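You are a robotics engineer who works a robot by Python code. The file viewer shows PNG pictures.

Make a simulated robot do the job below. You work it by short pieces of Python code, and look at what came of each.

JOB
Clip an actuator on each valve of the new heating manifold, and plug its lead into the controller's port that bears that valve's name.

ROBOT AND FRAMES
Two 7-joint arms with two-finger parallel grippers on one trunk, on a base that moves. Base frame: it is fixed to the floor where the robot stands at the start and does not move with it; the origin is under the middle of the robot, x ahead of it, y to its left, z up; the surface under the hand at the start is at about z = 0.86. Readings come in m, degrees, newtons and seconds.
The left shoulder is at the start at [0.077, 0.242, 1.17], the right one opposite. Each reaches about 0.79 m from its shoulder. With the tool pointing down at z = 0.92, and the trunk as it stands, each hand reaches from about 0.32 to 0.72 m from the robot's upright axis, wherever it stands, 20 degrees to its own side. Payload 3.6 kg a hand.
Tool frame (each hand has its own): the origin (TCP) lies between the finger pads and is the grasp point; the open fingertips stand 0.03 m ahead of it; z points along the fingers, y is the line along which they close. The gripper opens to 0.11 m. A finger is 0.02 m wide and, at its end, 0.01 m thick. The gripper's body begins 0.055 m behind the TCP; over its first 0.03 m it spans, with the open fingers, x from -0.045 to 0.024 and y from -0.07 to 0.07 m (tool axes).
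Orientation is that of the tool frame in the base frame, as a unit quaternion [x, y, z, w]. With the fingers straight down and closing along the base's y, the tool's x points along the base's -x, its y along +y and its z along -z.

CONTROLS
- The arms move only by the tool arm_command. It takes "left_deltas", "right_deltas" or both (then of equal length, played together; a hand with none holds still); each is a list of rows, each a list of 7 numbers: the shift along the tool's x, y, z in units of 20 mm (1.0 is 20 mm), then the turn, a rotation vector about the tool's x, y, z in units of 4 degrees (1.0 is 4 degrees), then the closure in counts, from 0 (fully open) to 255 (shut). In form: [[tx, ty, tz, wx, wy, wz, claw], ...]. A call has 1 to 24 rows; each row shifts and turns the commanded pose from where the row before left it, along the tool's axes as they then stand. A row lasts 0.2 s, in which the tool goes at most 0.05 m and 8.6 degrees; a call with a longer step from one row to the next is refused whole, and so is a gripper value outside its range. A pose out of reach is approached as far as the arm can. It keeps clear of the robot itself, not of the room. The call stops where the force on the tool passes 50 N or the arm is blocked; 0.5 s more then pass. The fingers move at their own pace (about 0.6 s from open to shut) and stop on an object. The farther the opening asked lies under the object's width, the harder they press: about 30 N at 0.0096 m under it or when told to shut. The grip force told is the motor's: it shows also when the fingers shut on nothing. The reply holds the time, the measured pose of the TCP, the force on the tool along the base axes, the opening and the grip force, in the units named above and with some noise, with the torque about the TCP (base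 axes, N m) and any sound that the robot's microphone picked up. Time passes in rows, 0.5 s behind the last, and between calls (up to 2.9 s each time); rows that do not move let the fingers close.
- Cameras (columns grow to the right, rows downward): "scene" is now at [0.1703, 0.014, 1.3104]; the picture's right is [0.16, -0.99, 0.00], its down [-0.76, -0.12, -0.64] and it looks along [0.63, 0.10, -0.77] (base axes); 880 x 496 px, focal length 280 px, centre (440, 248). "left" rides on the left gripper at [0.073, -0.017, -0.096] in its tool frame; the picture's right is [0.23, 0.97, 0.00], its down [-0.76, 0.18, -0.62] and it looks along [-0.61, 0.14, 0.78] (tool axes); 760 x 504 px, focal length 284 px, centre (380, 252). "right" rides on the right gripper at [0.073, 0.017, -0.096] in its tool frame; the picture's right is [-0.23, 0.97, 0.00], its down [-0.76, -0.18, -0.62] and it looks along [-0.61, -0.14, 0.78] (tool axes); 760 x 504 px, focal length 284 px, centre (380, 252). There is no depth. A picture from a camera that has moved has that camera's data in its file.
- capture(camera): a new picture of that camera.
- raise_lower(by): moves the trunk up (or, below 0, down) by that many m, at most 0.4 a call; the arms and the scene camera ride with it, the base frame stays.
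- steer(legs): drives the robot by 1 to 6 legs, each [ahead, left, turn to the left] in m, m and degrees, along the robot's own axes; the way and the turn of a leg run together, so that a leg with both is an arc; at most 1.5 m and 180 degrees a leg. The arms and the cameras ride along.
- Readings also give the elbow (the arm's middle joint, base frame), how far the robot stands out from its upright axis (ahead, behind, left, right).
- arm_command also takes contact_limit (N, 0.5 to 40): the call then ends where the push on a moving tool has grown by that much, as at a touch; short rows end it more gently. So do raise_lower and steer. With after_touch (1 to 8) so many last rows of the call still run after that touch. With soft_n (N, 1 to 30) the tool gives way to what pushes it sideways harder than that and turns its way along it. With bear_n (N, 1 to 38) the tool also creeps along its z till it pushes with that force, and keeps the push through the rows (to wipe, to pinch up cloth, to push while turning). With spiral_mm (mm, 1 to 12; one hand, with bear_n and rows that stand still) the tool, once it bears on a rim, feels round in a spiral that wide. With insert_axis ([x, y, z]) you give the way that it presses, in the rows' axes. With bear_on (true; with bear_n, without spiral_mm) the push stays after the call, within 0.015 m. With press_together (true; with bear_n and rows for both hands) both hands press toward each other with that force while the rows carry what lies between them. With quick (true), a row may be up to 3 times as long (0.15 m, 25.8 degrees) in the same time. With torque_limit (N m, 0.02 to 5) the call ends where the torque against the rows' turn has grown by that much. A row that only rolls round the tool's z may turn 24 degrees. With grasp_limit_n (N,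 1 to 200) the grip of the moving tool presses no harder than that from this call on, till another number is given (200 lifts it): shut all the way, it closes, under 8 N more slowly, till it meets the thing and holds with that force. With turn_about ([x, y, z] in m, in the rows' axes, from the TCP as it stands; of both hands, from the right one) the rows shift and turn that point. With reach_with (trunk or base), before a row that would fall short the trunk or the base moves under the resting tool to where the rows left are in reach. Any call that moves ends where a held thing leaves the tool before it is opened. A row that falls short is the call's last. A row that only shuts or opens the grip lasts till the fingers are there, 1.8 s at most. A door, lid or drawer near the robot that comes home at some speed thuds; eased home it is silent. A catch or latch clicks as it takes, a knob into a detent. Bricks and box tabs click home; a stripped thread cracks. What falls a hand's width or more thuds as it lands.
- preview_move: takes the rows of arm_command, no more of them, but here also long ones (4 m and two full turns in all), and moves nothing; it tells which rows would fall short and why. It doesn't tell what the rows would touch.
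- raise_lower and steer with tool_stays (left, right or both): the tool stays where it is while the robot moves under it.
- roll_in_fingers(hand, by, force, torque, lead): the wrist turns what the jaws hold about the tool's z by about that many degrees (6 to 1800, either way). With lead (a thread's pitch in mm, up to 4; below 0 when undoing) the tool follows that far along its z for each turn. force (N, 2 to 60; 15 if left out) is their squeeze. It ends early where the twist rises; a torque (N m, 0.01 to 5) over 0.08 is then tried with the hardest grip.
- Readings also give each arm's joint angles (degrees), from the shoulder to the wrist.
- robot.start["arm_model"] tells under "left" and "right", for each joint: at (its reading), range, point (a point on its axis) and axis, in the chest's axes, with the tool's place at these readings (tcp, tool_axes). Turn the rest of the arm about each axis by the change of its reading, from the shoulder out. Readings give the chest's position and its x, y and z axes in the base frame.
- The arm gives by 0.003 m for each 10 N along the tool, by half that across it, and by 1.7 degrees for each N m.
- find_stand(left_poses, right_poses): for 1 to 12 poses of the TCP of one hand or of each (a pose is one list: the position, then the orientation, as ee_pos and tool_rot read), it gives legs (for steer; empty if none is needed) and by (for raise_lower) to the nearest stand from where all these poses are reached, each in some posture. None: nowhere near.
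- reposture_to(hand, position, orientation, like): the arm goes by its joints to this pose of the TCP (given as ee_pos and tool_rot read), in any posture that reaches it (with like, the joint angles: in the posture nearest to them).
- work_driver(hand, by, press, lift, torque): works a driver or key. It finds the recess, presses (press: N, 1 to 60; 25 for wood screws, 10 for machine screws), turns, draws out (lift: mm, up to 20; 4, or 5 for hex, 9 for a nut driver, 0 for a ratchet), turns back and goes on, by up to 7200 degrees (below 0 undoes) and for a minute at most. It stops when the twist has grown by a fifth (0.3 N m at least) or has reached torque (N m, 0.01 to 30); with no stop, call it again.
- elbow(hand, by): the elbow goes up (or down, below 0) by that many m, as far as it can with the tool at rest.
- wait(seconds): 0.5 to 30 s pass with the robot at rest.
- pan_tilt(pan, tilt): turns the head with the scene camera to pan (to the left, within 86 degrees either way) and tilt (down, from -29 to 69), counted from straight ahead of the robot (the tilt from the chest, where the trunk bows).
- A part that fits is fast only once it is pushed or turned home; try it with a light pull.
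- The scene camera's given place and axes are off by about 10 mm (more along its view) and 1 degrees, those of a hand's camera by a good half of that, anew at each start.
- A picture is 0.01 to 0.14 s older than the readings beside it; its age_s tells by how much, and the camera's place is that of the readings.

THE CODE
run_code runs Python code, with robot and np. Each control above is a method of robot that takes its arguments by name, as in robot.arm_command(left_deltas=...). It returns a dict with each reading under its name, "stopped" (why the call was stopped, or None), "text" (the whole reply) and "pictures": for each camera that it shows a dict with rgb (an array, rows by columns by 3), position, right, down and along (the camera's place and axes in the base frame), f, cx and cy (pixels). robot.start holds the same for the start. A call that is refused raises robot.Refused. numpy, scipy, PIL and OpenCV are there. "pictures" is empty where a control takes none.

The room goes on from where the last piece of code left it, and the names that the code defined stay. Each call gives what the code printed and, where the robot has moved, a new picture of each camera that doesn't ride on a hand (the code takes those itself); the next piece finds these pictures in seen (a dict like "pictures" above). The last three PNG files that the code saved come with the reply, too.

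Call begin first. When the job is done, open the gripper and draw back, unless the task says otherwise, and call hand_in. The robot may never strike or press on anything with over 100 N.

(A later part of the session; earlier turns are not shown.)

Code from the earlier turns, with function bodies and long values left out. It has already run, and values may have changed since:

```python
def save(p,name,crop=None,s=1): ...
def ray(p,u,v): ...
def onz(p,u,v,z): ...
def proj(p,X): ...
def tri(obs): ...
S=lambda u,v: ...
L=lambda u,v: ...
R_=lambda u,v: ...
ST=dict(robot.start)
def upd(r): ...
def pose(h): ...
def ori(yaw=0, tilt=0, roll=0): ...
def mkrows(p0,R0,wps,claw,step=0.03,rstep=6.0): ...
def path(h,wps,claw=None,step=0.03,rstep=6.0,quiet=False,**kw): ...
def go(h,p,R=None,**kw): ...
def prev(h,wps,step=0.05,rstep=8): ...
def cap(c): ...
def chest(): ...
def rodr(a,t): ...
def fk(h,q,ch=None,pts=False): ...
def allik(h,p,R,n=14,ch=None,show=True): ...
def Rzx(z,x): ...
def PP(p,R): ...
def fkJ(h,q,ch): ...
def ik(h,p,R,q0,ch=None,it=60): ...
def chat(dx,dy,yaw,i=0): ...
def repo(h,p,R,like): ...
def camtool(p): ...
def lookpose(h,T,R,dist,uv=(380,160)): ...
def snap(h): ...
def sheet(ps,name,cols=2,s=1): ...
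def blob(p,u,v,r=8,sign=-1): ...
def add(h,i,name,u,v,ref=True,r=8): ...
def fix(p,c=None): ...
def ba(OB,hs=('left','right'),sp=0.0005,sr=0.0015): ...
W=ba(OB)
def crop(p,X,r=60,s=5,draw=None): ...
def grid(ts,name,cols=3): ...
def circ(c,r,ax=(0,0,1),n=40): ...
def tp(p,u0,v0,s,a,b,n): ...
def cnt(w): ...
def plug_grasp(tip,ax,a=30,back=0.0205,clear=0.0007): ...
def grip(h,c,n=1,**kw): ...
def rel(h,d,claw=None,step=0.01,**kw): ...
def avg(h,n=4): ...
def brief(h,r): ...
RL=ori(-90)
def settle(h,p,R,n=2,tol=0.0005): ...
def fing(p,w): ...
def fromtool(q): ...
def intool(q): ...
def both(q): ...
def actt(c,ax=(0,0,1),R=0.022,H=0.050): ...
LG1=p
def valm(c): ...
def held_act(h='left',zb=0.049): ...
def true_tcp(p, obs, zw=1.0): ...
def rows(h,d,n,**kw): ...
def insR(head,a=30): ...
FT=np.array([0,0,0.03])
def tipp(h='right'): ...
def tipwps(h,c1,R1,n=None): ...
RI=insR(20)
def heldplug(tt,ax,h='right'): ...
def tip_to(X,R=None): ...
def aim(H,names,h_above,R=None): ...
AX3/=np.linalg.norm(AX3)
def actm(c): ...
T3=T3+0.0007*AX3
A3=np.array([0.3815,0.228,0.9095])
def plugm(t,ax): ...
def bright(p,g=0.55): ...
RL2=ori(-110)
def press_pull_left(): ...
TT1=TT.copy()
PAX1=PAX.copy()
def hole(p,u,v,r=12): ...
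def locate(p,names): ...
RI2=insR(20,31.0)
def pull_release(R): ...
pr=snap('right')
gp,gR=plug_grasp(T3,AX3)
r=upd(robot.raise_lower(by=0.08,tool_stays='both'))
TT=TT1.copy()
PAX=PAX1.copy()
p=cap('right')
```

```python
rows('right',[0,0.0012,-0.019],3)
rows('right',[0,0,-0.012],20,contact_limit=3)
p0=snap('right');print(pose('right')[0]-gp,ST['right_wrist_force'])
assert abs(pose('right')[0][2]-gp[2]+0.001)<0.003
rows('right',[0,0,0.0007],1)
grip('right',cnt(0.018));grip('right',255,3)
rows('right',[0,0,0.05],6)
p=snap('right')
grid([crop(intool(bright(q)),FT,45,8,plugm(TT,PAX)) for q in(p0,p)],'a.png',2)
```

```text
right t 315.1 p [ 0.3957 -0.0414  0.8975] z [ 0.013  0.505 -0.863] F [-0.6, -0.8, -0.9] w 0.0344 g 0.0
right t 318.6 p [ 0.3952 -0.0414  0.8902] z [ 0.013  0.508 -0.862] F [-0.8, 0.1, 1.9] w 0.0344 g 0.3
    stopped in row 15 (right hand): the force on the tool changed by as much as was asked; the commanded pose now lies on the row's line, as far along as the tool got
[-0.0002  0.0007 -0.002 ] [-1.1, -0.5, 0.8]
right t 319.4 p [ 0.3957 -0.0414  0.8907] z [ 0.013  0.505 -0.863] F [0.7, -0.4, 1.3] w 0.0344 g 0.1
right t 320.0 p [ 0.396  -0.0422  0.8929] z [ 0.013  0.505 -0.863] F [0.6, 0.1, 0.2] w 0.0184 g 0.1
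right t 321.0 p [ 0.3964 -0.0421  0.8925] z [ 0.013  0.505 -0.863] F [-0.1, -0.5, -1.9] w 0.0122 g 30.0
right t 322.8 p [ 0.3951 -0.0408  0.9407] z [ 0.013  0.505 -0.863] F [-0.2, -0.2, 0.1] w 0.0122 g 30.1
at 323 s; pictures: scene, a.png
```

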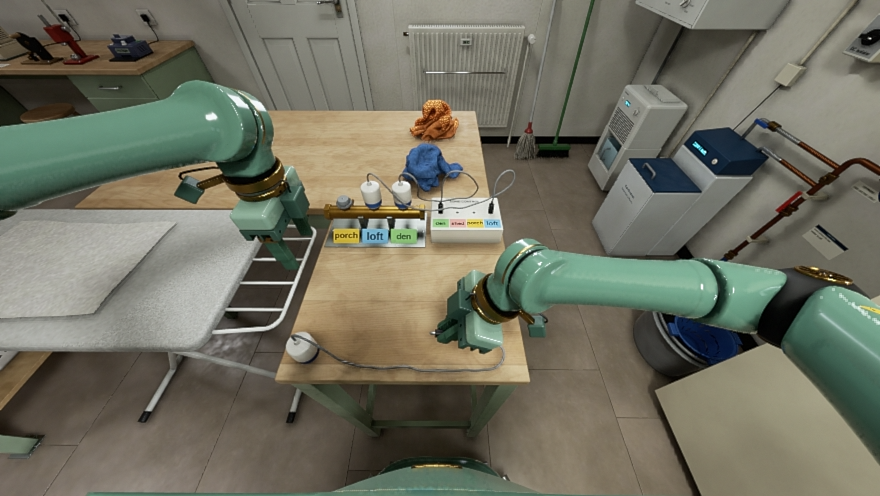

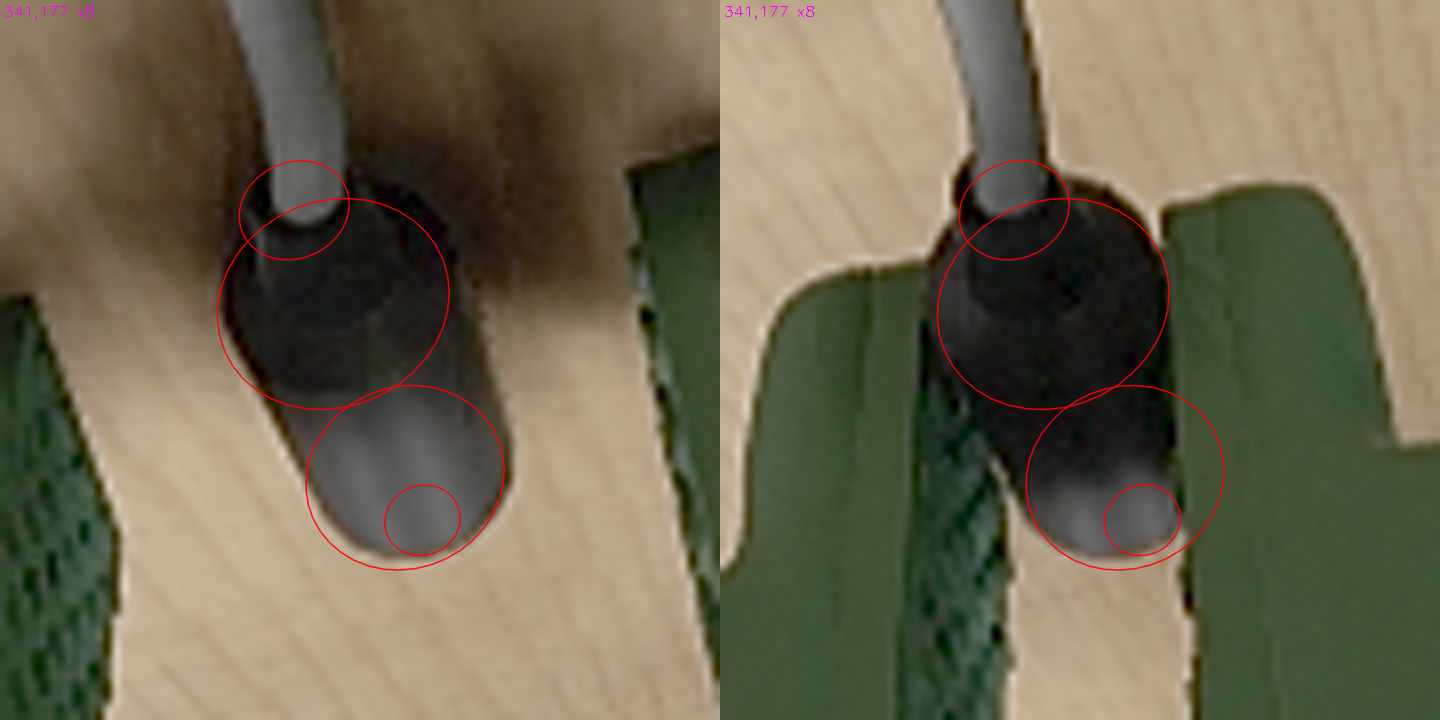

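```python
go('left',A3+[0,0,0.08],RL,step=0.02,claw=cnt(0.062))
settle('left',A3+[0,0,0.08],RL,n=1,tol=0.0025)
pl=cap('left')
grid([crop(both(pl),A3,90,4,actm(A3))],'b.png',1)
```

```text
left t 325.2 p [0.3817 0.2271 0.9925] z [ 0.  0. -1.] F [-0.1, -1.3, -0.7] w 0.0623 g 0.1
settled left [ 0.6 -0.2 -1.5] 0.23 F [0.2, 0.3, -0.9]
at 328 s; pictures: scene, b.png
```

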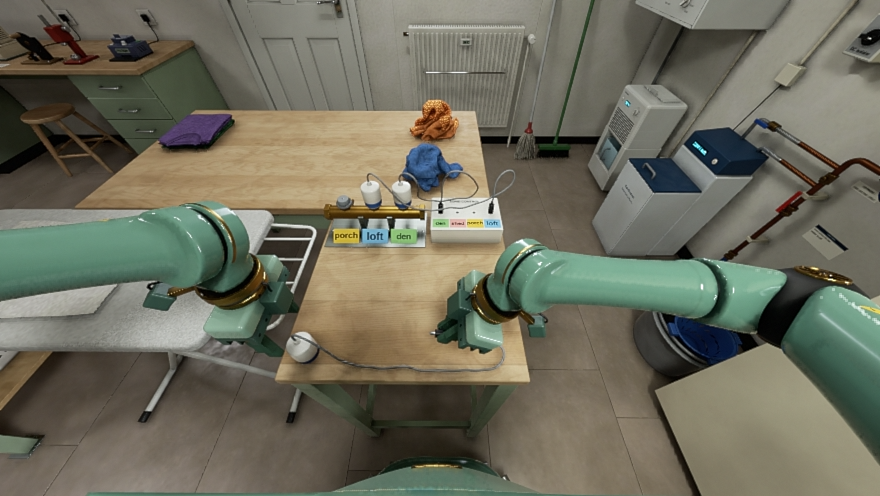

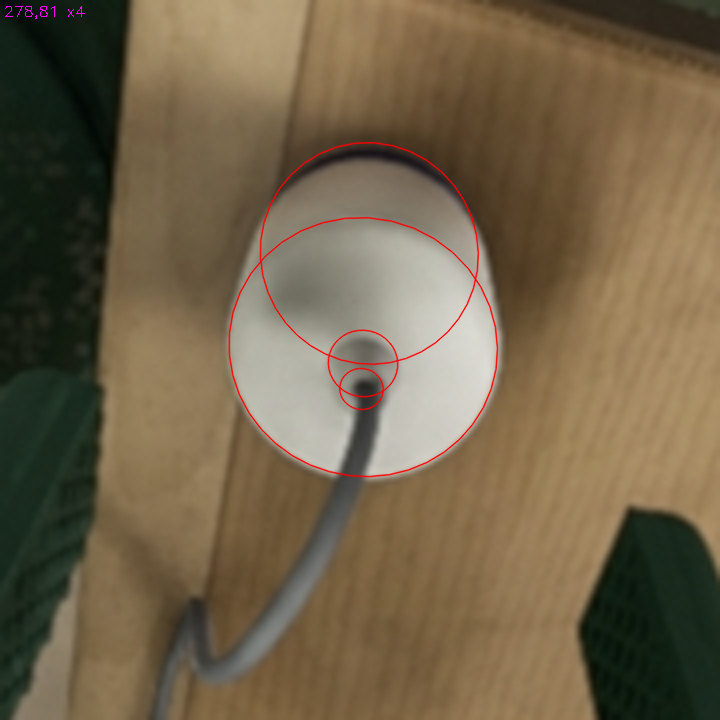

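```python
rows('left',[0,-0.0005,-0.079],16,contact_limit=5)
pl=snap('left');print(pose('left')[0]-A3)
grid([crop(intool(pl),[0,0,0.02],90,4,actt([0,0,0.049],R=0.0215))],'a.png',1)
```

```text
left t 331.5 p [0.3824 0.2279 0.9085] z [ 0.001 -0.001 -1.   ] F [0.4, -0.8, -0.5] w 0.0623 g 0.1
[ 0.0009 -0.0001 -0.0008]
at 332 s; pictures: scene, a.png
```

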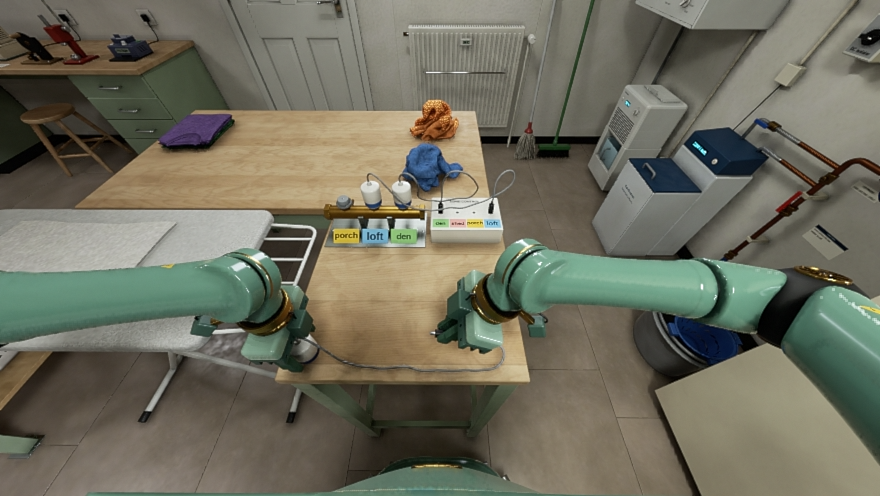

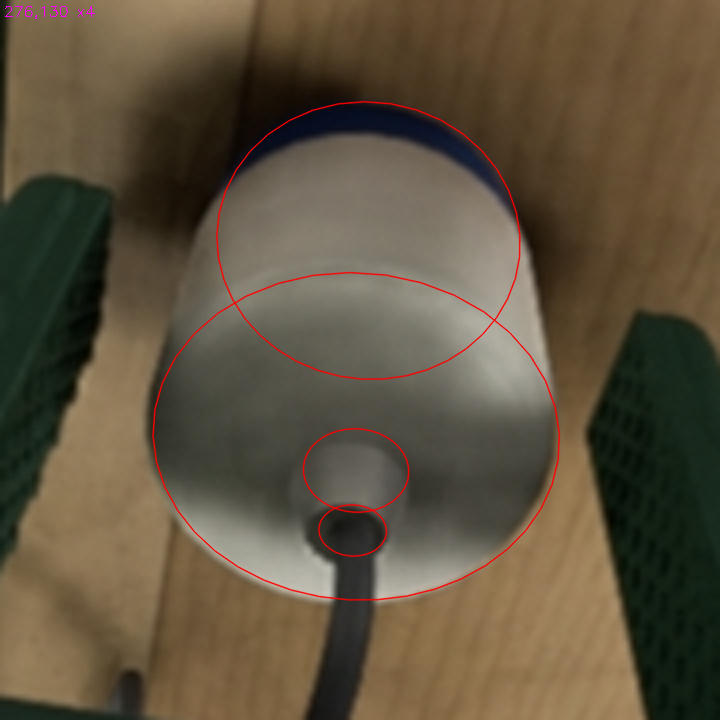

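```python
rows('left',[-0.0005,0,0],1)
grip('left',cnt(0.049));grip('left',255,4)
rows('left',[0.0,0,0.04],5)
pl=snap('left')
grid([crop(intool(q),[0,0,0.02],90,4,actt([0,0,0.049],R=0.0215)) for q in(pl,LG1)],'a.png',2)
go('right',[0.45,-0.04,0.96],gR,step=0.012)
go('left',[0.47,0.22,0.99],RL,step=0.012)
go('right',[0.55,-0.04,0.98],gR,step=0.012)
go('left',[0.58,0.22,1.03],RL,step=0.012)
r=upd(robot.raise_lower(by=-0.08,tool_stays='both'));print(r['stopped'],ST['chest position'],ST['left_ee_pos'],ST['right_ee_pos'],ST['left_width'],ST['right_width'])
```

```text
left t 332.6 p [0.381  0.2282 0.9094] z [ 0.  0. -1.] F [0.0, 0.3, 0.7] w 0.0623 g 0.1
left t 333.2 p [0.3814 0.2284 0.9091] z [-0.003  0.    -1.   ] F [0.3, 0.4, 0.2] w 0.0491 g 0.1
left t 334.8 p [0.3812 0.2283 0.9089] z [-0.003  0.    -1.   ] F [-0.7, -0.5, 0.7] w 0.0427 g 30.2
left t 336.2 p [0.3813 0.2293 0.9487] z [-0.004  0.001 -1.   ] F [1.1, 0.1, -2.1] w 0.0427 g 30.3
right t 338.2 p [ 0.4523 -0.0382  0.9606] z [ 0.012  0.496 -0.868] F [-0.2, -0.7, -0.5] w 0.0127 g 30.0
left t 340.5 p [0.4708 0.2193 0.991 ] z [ 0.003  0.    -1.   ] F [-0.4, -0.6, -1.4] w 0.0427 g 30.0
right t 342.8 p [ 0.5473 -0.0415  0.9823] z [ 0.009  0.504 -0.864] F [0.5, 0.1, -1.0] w 0.0127 g 29.8
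left t 345.4 p [0.5819 0.2195 1.0283] z [ 0.003 -0.003 -1.   ] F [0.1, -0.9, -1.3] w 0.0427 g 30.1
None [0.116, -0.0198, 1.1768] [0.5821, 0.2196, 1.0284] [0.5475, -0.0414, 0.9806] 0.0427 0.0127
at 347 s; pictures: scene, a.png
```

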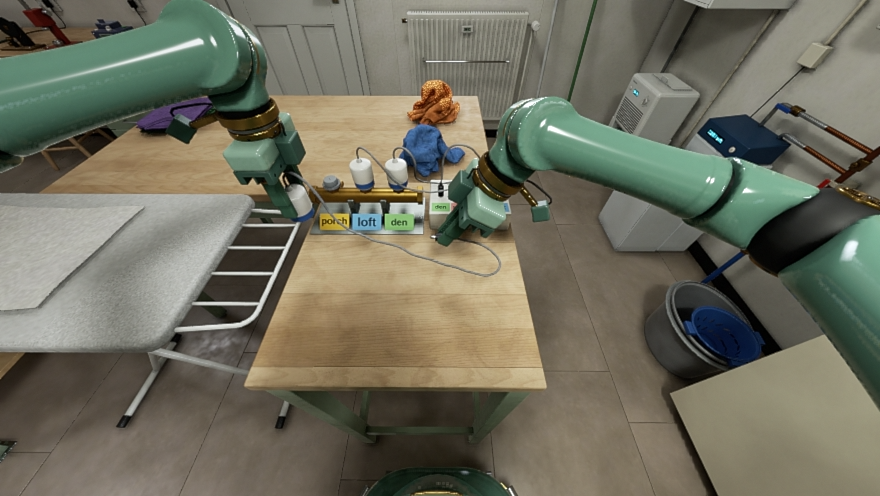

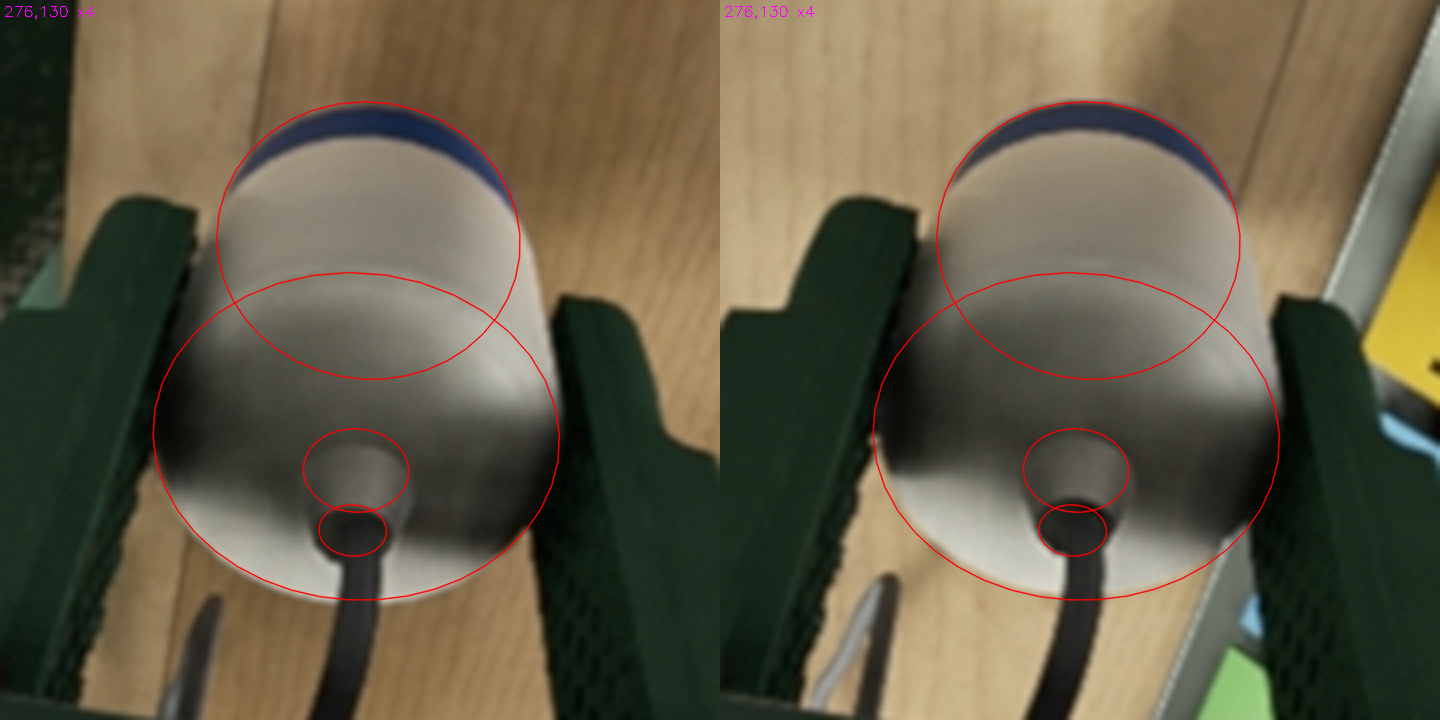

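```python
V=W['v_porch'].copy()
go('left',[V[0]-0.01,V[1]+0.012,1.045],RL2,step=0.012)
upd(robot.wait(seconds=1.0))
go('left',[V[0]-0.01,V[1]+0.012,1.045],RL2)
pl=snap('left');print(ST['left_joint angles']);brief('left',dict(text=''))
grid([crop(both(pl),V,60,6,valm(V)+[[V]])],'a.png',1)
save(pl,'b.png',None,1.5)
```

```text
left t 350.0 p [0.7074 0.2259 1.045 ] z [-0.008  0.004 -1.   ] F [0.2, 0.5, -0.5] w 0.0427 g 30.0
left t 352.0 p [0.7057 0.2256 1.0459] z [-0.001  0.004 -1.   ] F [-0.1, -0.4, -1.7] w 0.0427 g 30.4
[101.9, 22.5, -81.2, 47.0, 127.6, -123.0, -43.0]
left t None p [0.7057 0.2257 1.046 ] z [ 0.     0.003 -1.   ] F [-0.4, -0.3, -0.5] w 0.0427 g 29.9
at 353 s; pictures: scene, a.png, b.png
```

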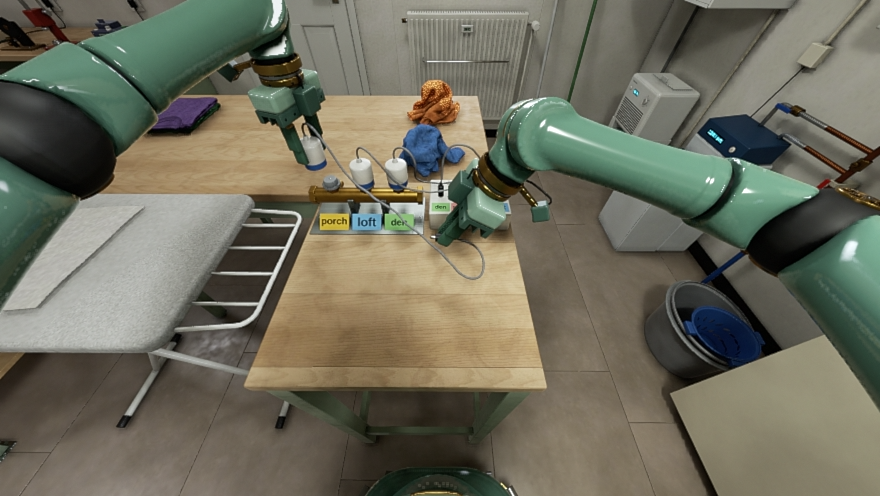

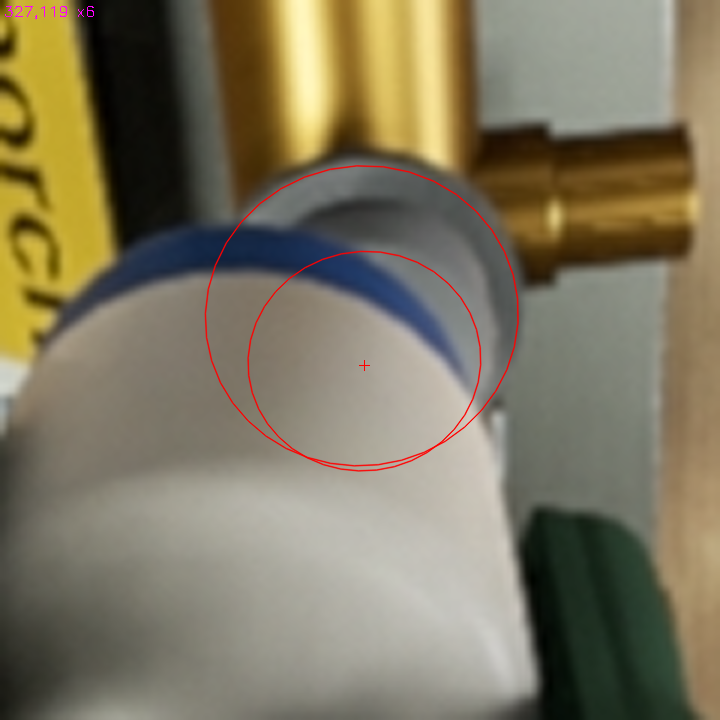

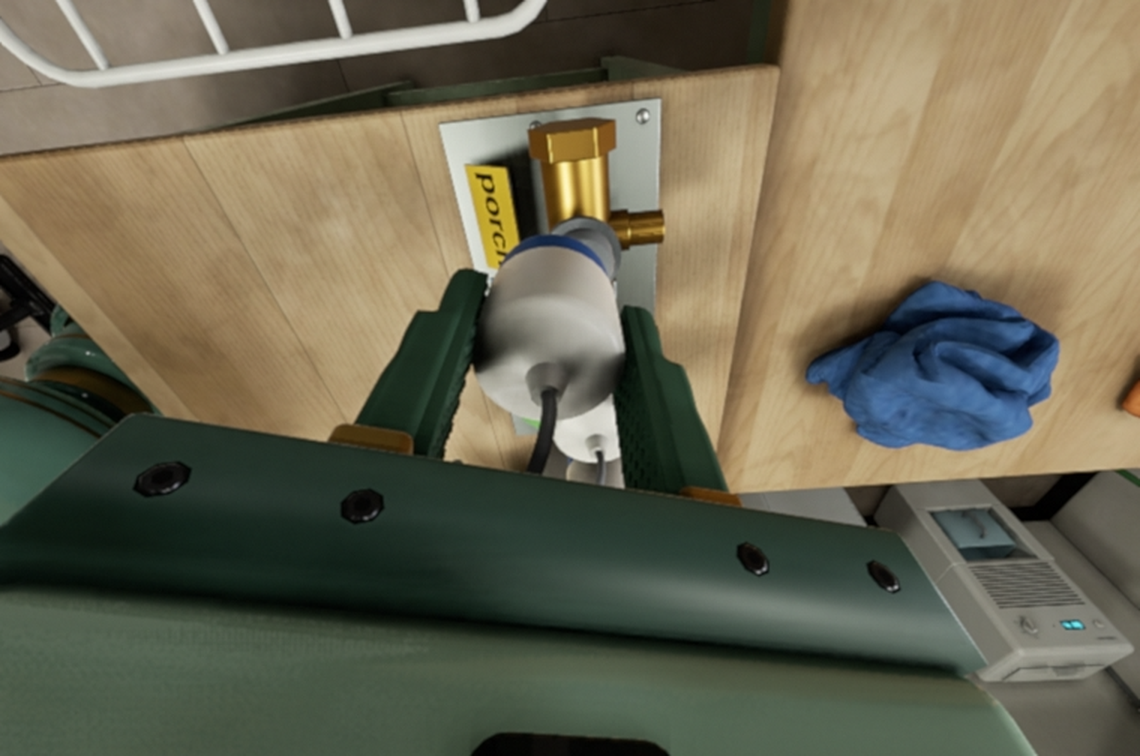

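```python
tgt=V+RL2.apply([0.0006,0,0]);tgt[2]=1.013
cur=(pl['tp']+(both(pl)['position']-fromtool(pl)['position']))
d=tgt-cur;print(d)
rows('left',[d[0],d[1],0],2);rows('left',[0,0,d[2]],6)
pl=snap('left');pr=cap('right');brief('left',dict(text=''));print(tgt,(pl['tp']+(both(pl)['position']-fromtool(pl)['position'])))
Vt=np.array([-0.0006,0,1.013-V[2]])
grid([crop(intool(pl),Vt+[0.01,0,0],50,7,[circ(Vt+[0,0,0.0125],0.0192),circ(Vt+[0,0,0.0155],0.0192),circ(Vt+[0,0,0.0125],0.0145)]),crop(pr,V+[0,0,0.005],50,7)],'a.png',2)
```

```text
[ 0.0112 -0.0114 -0.0326]
left t 353.4 p [0.7176 0.2143 1.0463] z [ 0.003  0.002 -1.   ] F [0.4, -0.1, -2.0] w 0.0427 g 29.8
left t 354.9 p [0.7171 0.2126 1.0127] z [ 0.004  0.001 -1.   ] F [0.0, -0.2, -0.4] w 0.0427 g 29.7
left t None p [0.717  0.2126 1.0126] z [ 0.003  0.002 -1.   ] F [0.1, -0.7, -1.5] w 0.0427 g 29.9
    
[0.7168 0.2131 1.013 ] [0.716  0.2131 1.0129]
at 355 s; pictures: scene, a.png
```

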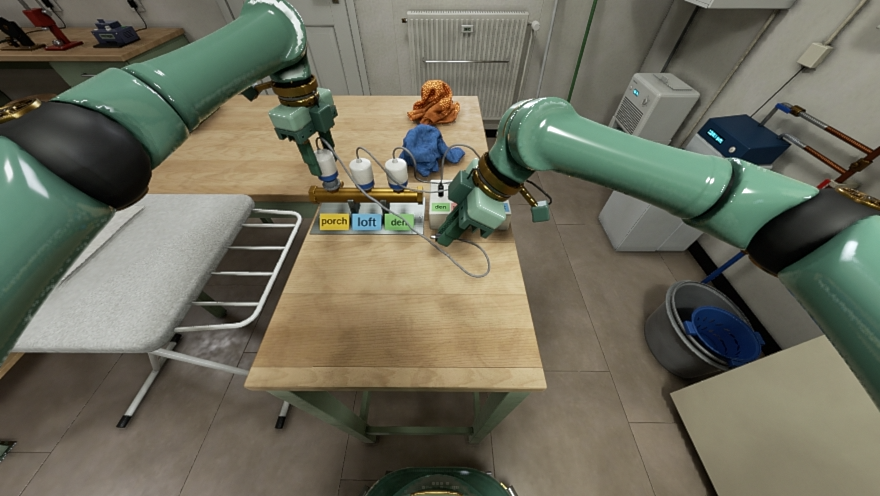

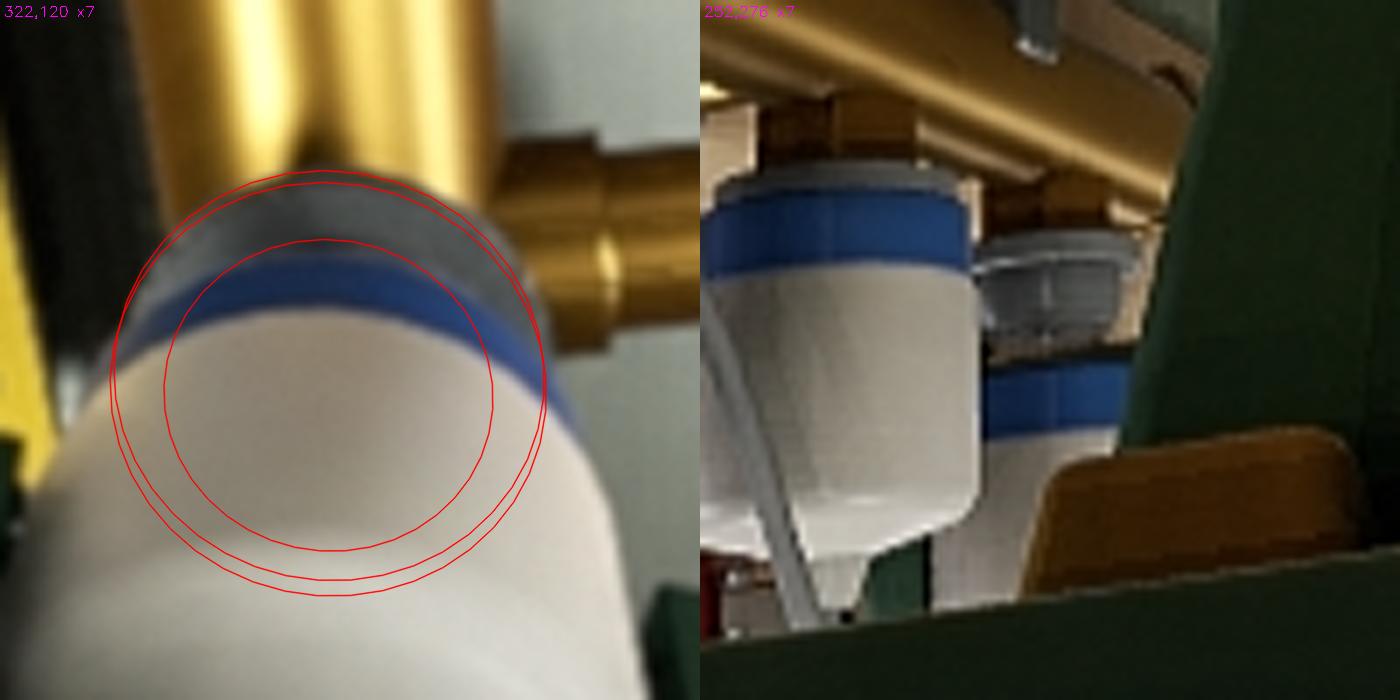

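```python
rows('left',RL2.apply([0,0.0006,0]),1)
rows('left',[0,0,-0.026],24,contact_limit=7)
upd(robot.wait(seconds=0.6));print(pose('left')[0],ST['left_wrist_force'],ST['left_torque'])
pl,pr,ps=cap('left'),cap('right'),cap('scene')
grid([crop(q,V+[0,0,0.005],60,5) for q in(pl,pr,ps)],'a.png',3)
```

```text
left t 355.8 p [0.717  0.2131 1.0133] z [ 0.003  0.002 -1.   ] F [-1.1, -0.1, -1.4] w 0.0427 g 30.5
left t 360.9 p [0.7181 0.214  0.9923] z [ 0.002  0.001 -1.   ] F [-1.2, 2.3, -0.3] w 0.0427 g 29.3
    heard: snap | stopped in row 23 (left hand): the force on the tool changed by as much as was asked; the commanded pose now lies on the row's line, as far along as the tool got
[0.7181 0.214  0.9923] [-2.3, 1.7, 0.0] [0.01, 0.03, -0.02]
at 361 s; pictures: scene, a.png
```

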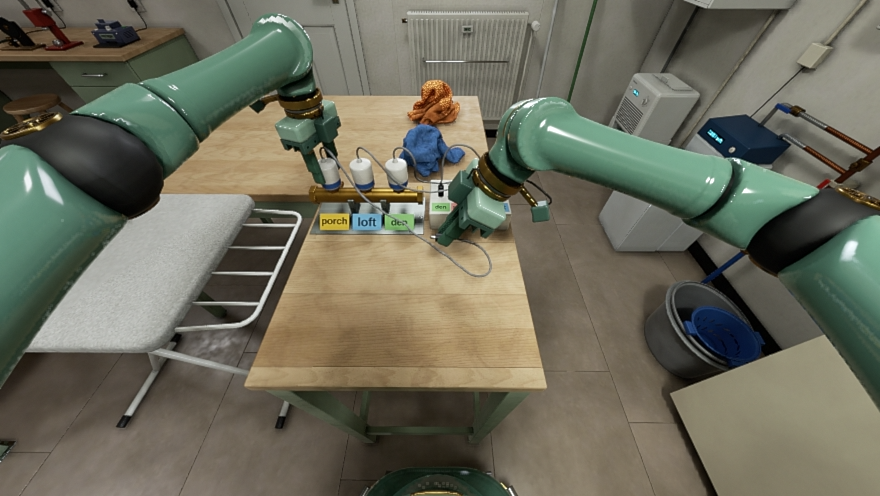

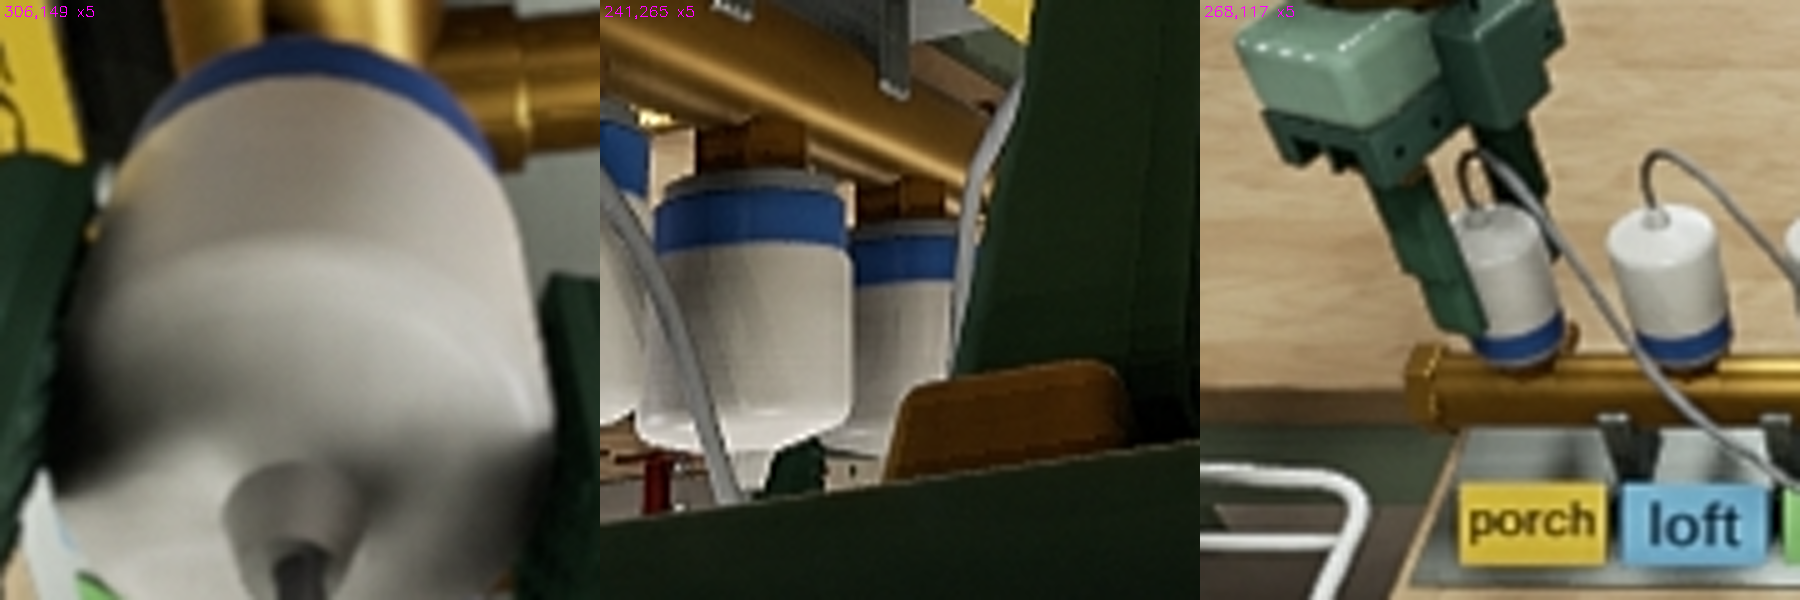

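```python
press_pull_left()
```

```text
left t 363.2 p [0.7181 0.214  0.9923] z [ 0.002  0.001 -1.   ] F [3.8, 2.8, 9.3] w 0.0427 g 29.5
left t 364.4 p [0.7181 0.214  0.9923] z [ 0.002  0.001 -1.   ] F [1.4, 0.7, -0.8] w 0.0427 g 29.8
   [0.7181 0.214  0.9923] [1.0, 1.2, -0.8]
left t 365.7 p [0.7181 0.214  0.9923] z [ 0.002  0.001 -1.   ] F [0.2, 0.2, -3.8] w 0.0427 g 29.8
   [0.7181 0.214  0.9923] [-0.1, 0.1, -4.0]
left t 367.0 p [0.7181 0.214  0.9923] z [ 0.002  0.001 -1.   ] F [-0.3, -1.0, -5.4] w 0.0427 g 30.3
   [0.7181 0.214  0.9923] [0.4, -0.9, -6.1]
left t 368.3 p [0.7181 0.214  0.9923] z [ 0.002  0.001 -1.   ] F [0.6, 1.8, -3.7] w 0.0427 g 30.0
at 368 s; pictures: scene
```

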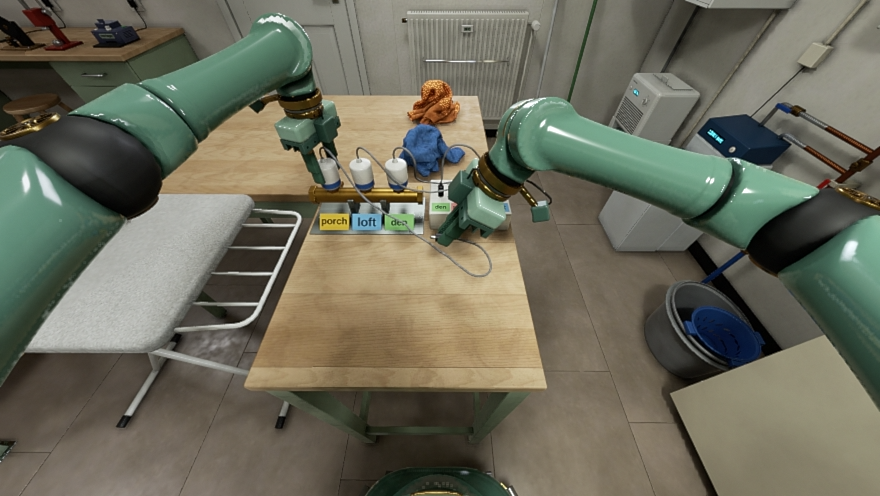

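```python
grip('left',cnt(0.064),2)
rows('left',[0,0,0.035],6,contact_limit=5)
path('left',[([0.69,0.24,1.085],RL2),([0.58,0.16,1.12],ori(-70,-25))],step=0.015,claw=cnt(0.09))
RI3=insR(12)
w=tipwps('right',np.array([0.60,-0.06,1.01]),RI3)
prev('right',w,rstep=8.5)
path('right',w,rstep=8,step=0.03)
pl=snap('left');pr=cap('right')
save(pl,'a.png',None,1.5);save(pr,'b.png',None,1.5);print(ST['right_joint angles'])
grid([crop(intool(bright(pr,0.7)),FT,45,8,plugm(TT,PAX))],'c.png',1)
```

```text
left t 369.1 p [0.7172 0.2107 0.9934] z [ 0.002  0.001 -1.   ] F [-0.2, 0.4, -0.8] w 0.0637 g 0.1
left t 370.9 p [0.7158 0.2125 1.0261] z [ 0.002  0.001 -1.   ] F [0.3, 0.2, 0.7] w 0.0637 g 0.0
left t 374.3 p [0.5807 0.1598 1.1227] z [ 0.145 -0.401 -0.905] F [-0.1, -0.8, 0.3] w 0.0895 g 0.0
every row is in reach
right t 379.1 p [ 0.5747 -0.0651  1.0261] z [ 0.846  0.184 -0.5  ] F [0.1, 0.5, 0.1] w 0.0127 g 29.9
[96.8, 28.8, -98.8, 125.7, 52.7, -99.2, -55.8]
at 380 s; pictures: scene, a.png, b.png, c.png
```

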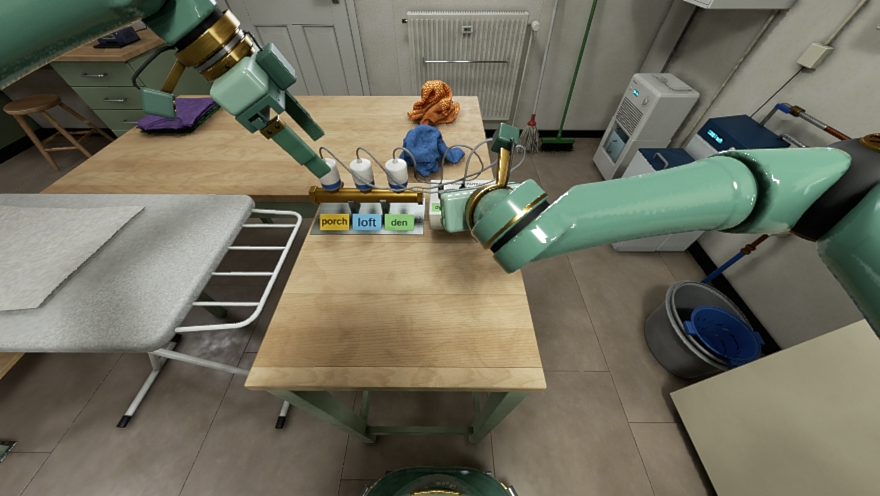

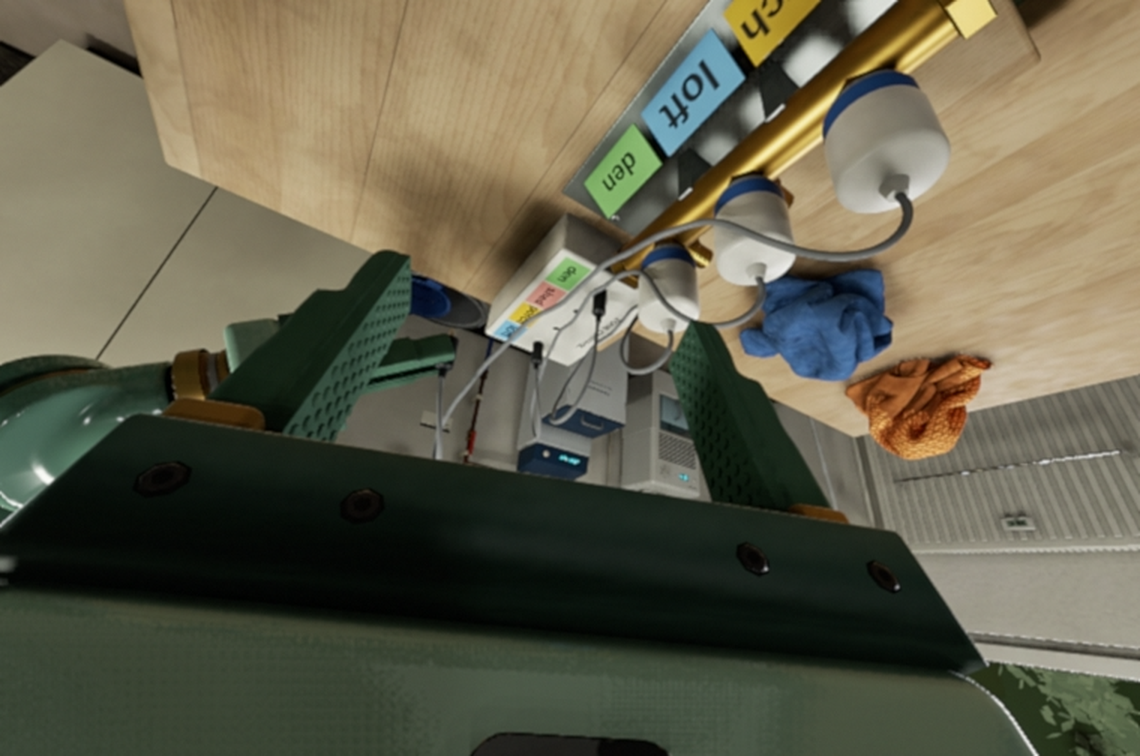

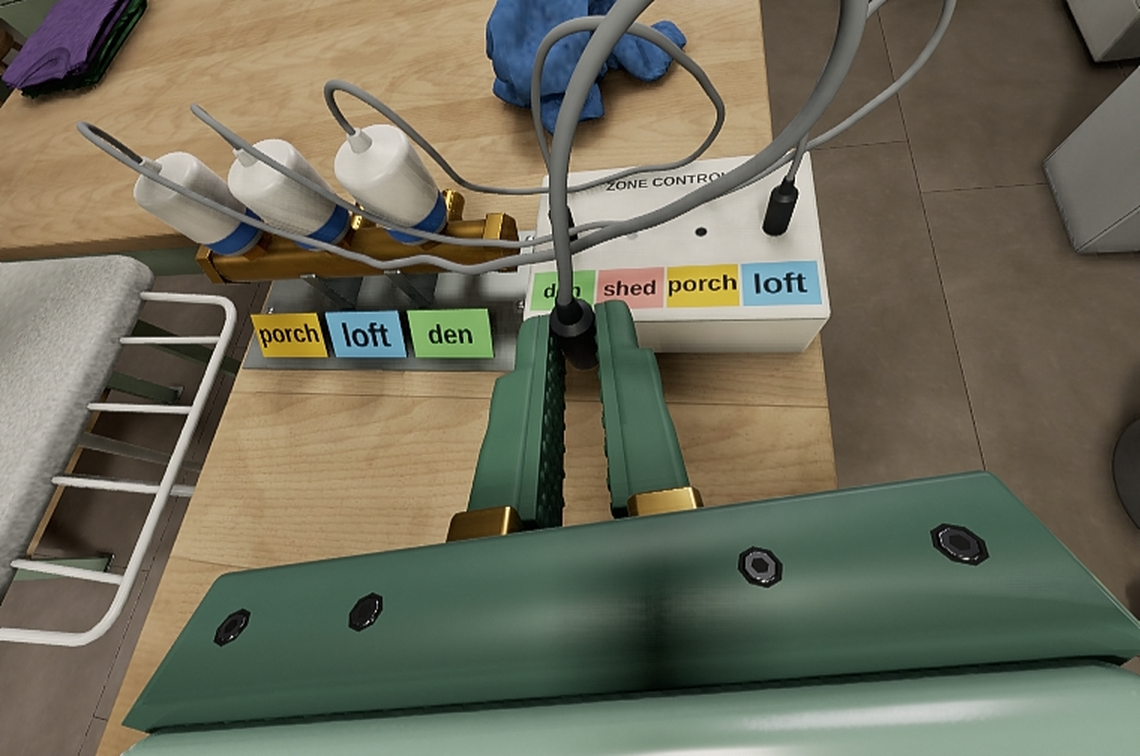

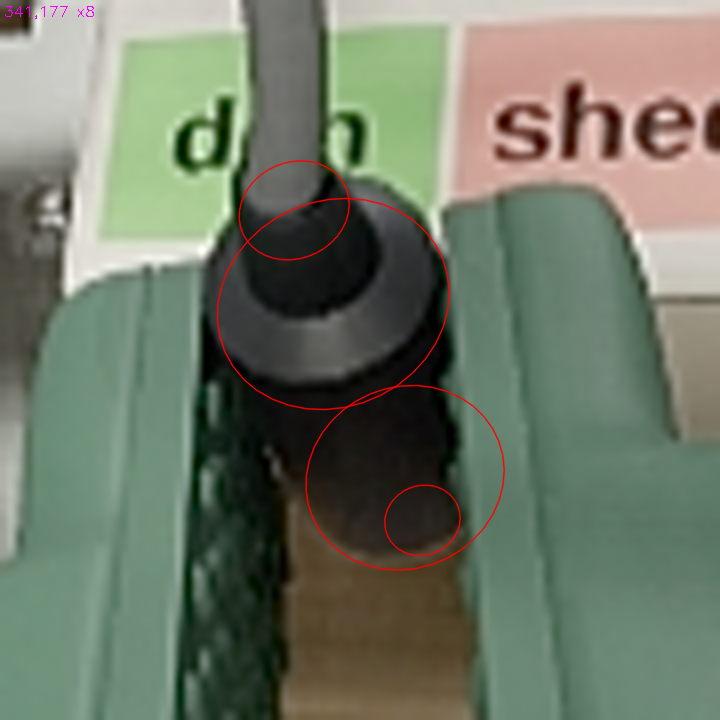

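```python
TT=TT1-PAX1*0.0015;PAX=PAX1.copy()
H=W['p_porch'].copy();hd=np.array([np.cos(np.radians(12)),np.sin(np.radians(12)),0])
path('right',[(tip_to(H-0.075*hd+[0,0,0.03],RI3),RI3),(tip_to(H-0.02*hd+[0,0,0.012],RI3),RI3)],step=0.008,contact_limit=5)
pr=snap('right');pl=cap('left')
save(pl,'a.png',None,1.5);save(pr,'b.png',None,1.5);print(ST['right_joint angles'])
```

```text
right t 386.1 p [ 0.6735 -0.1179  0.9566] z [ 0.849  0.183 -0.496] F [1.3, -0.4, 0.3] w 0.0127 g 29.7
[91.7, 33.3, -103.6, 105.2, 33.8, -68.5, -71.0]
at 387 s; pictures: scene, a.png, b.png
```

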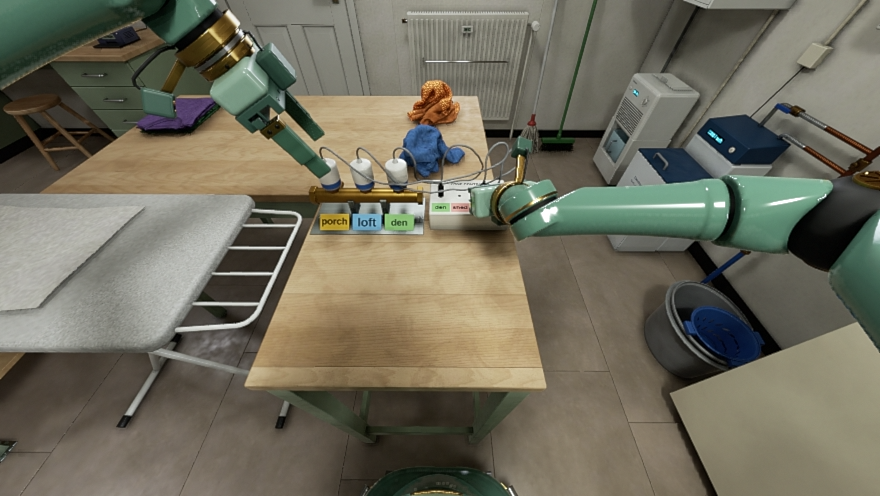

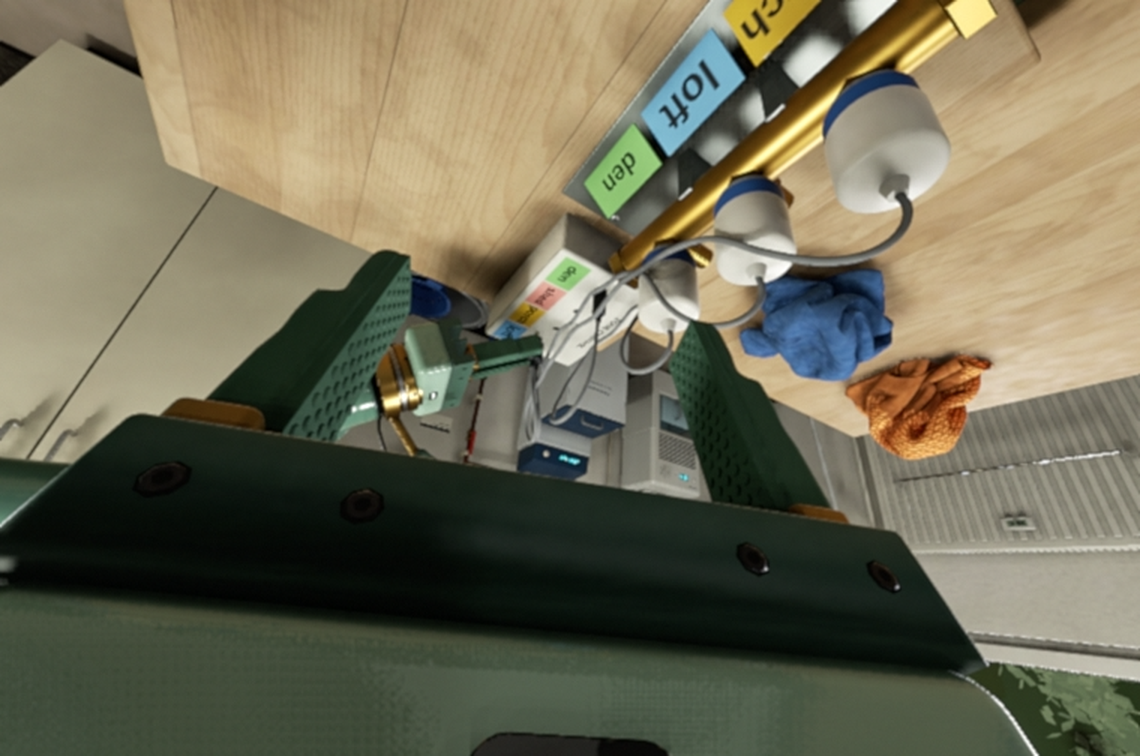

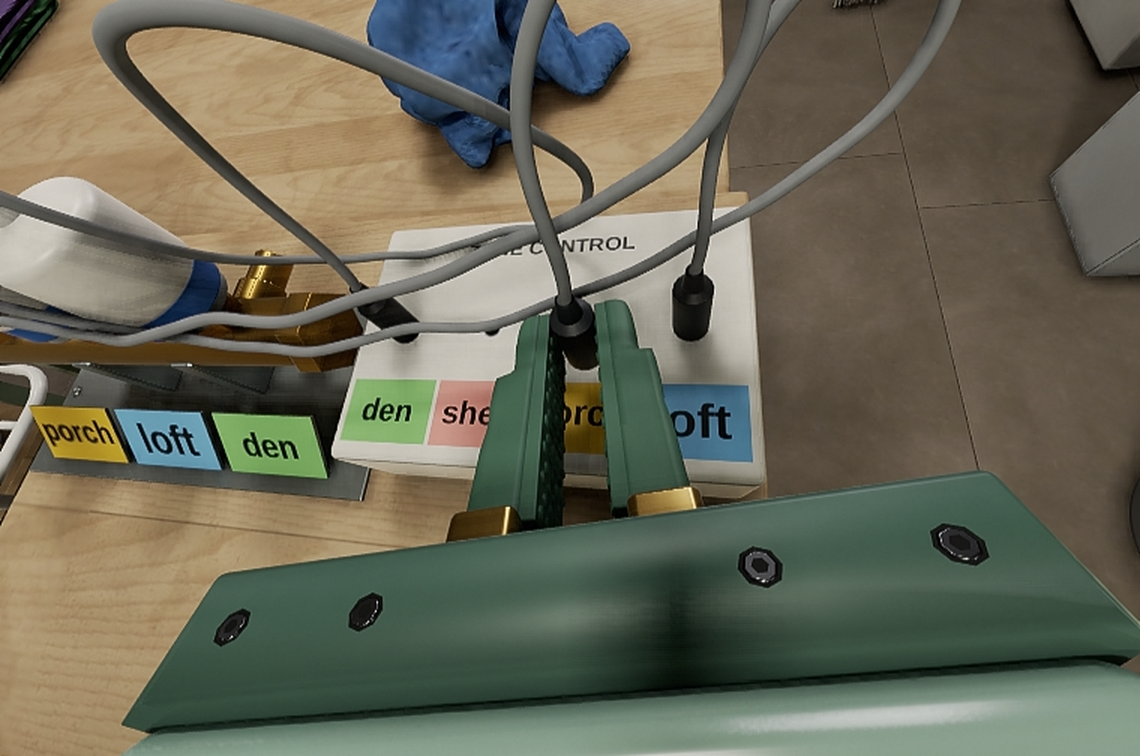

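```python
go('right',tip_to(H+[0.0004,0,0.010],RI3),RI3,step=0.003,contact_limit=4)
p=snap('right');print(ST['right_wrist_force'])
grid([crop(both(p),H,130,4,[circ(W[k],0.003) for k in('p_shed','p_porch')])],'a.png',1)
try: p,d=aim(H,['p_shed'],0.005)
except AssertionError as e: print('no fit',e)
```

```text
right t 388.5 p [ 0.6954 -0.1111  0.9563] z [ 0.846  0.178 -0.502] F [0.2, -0.1, 0.3] w 0.0127 g 30.2
[0.2, 0.5, 0.3]
tip-hole mm [ 1.5949  0.1491 10.4481] reading [ 1.5362  1.6753 10.8225] axis [-0.003  0.001 -1.   ] res [ 0.1  0.   0.  -0.5 -0.2]
at 390 s; pictures: scene, a.png
```

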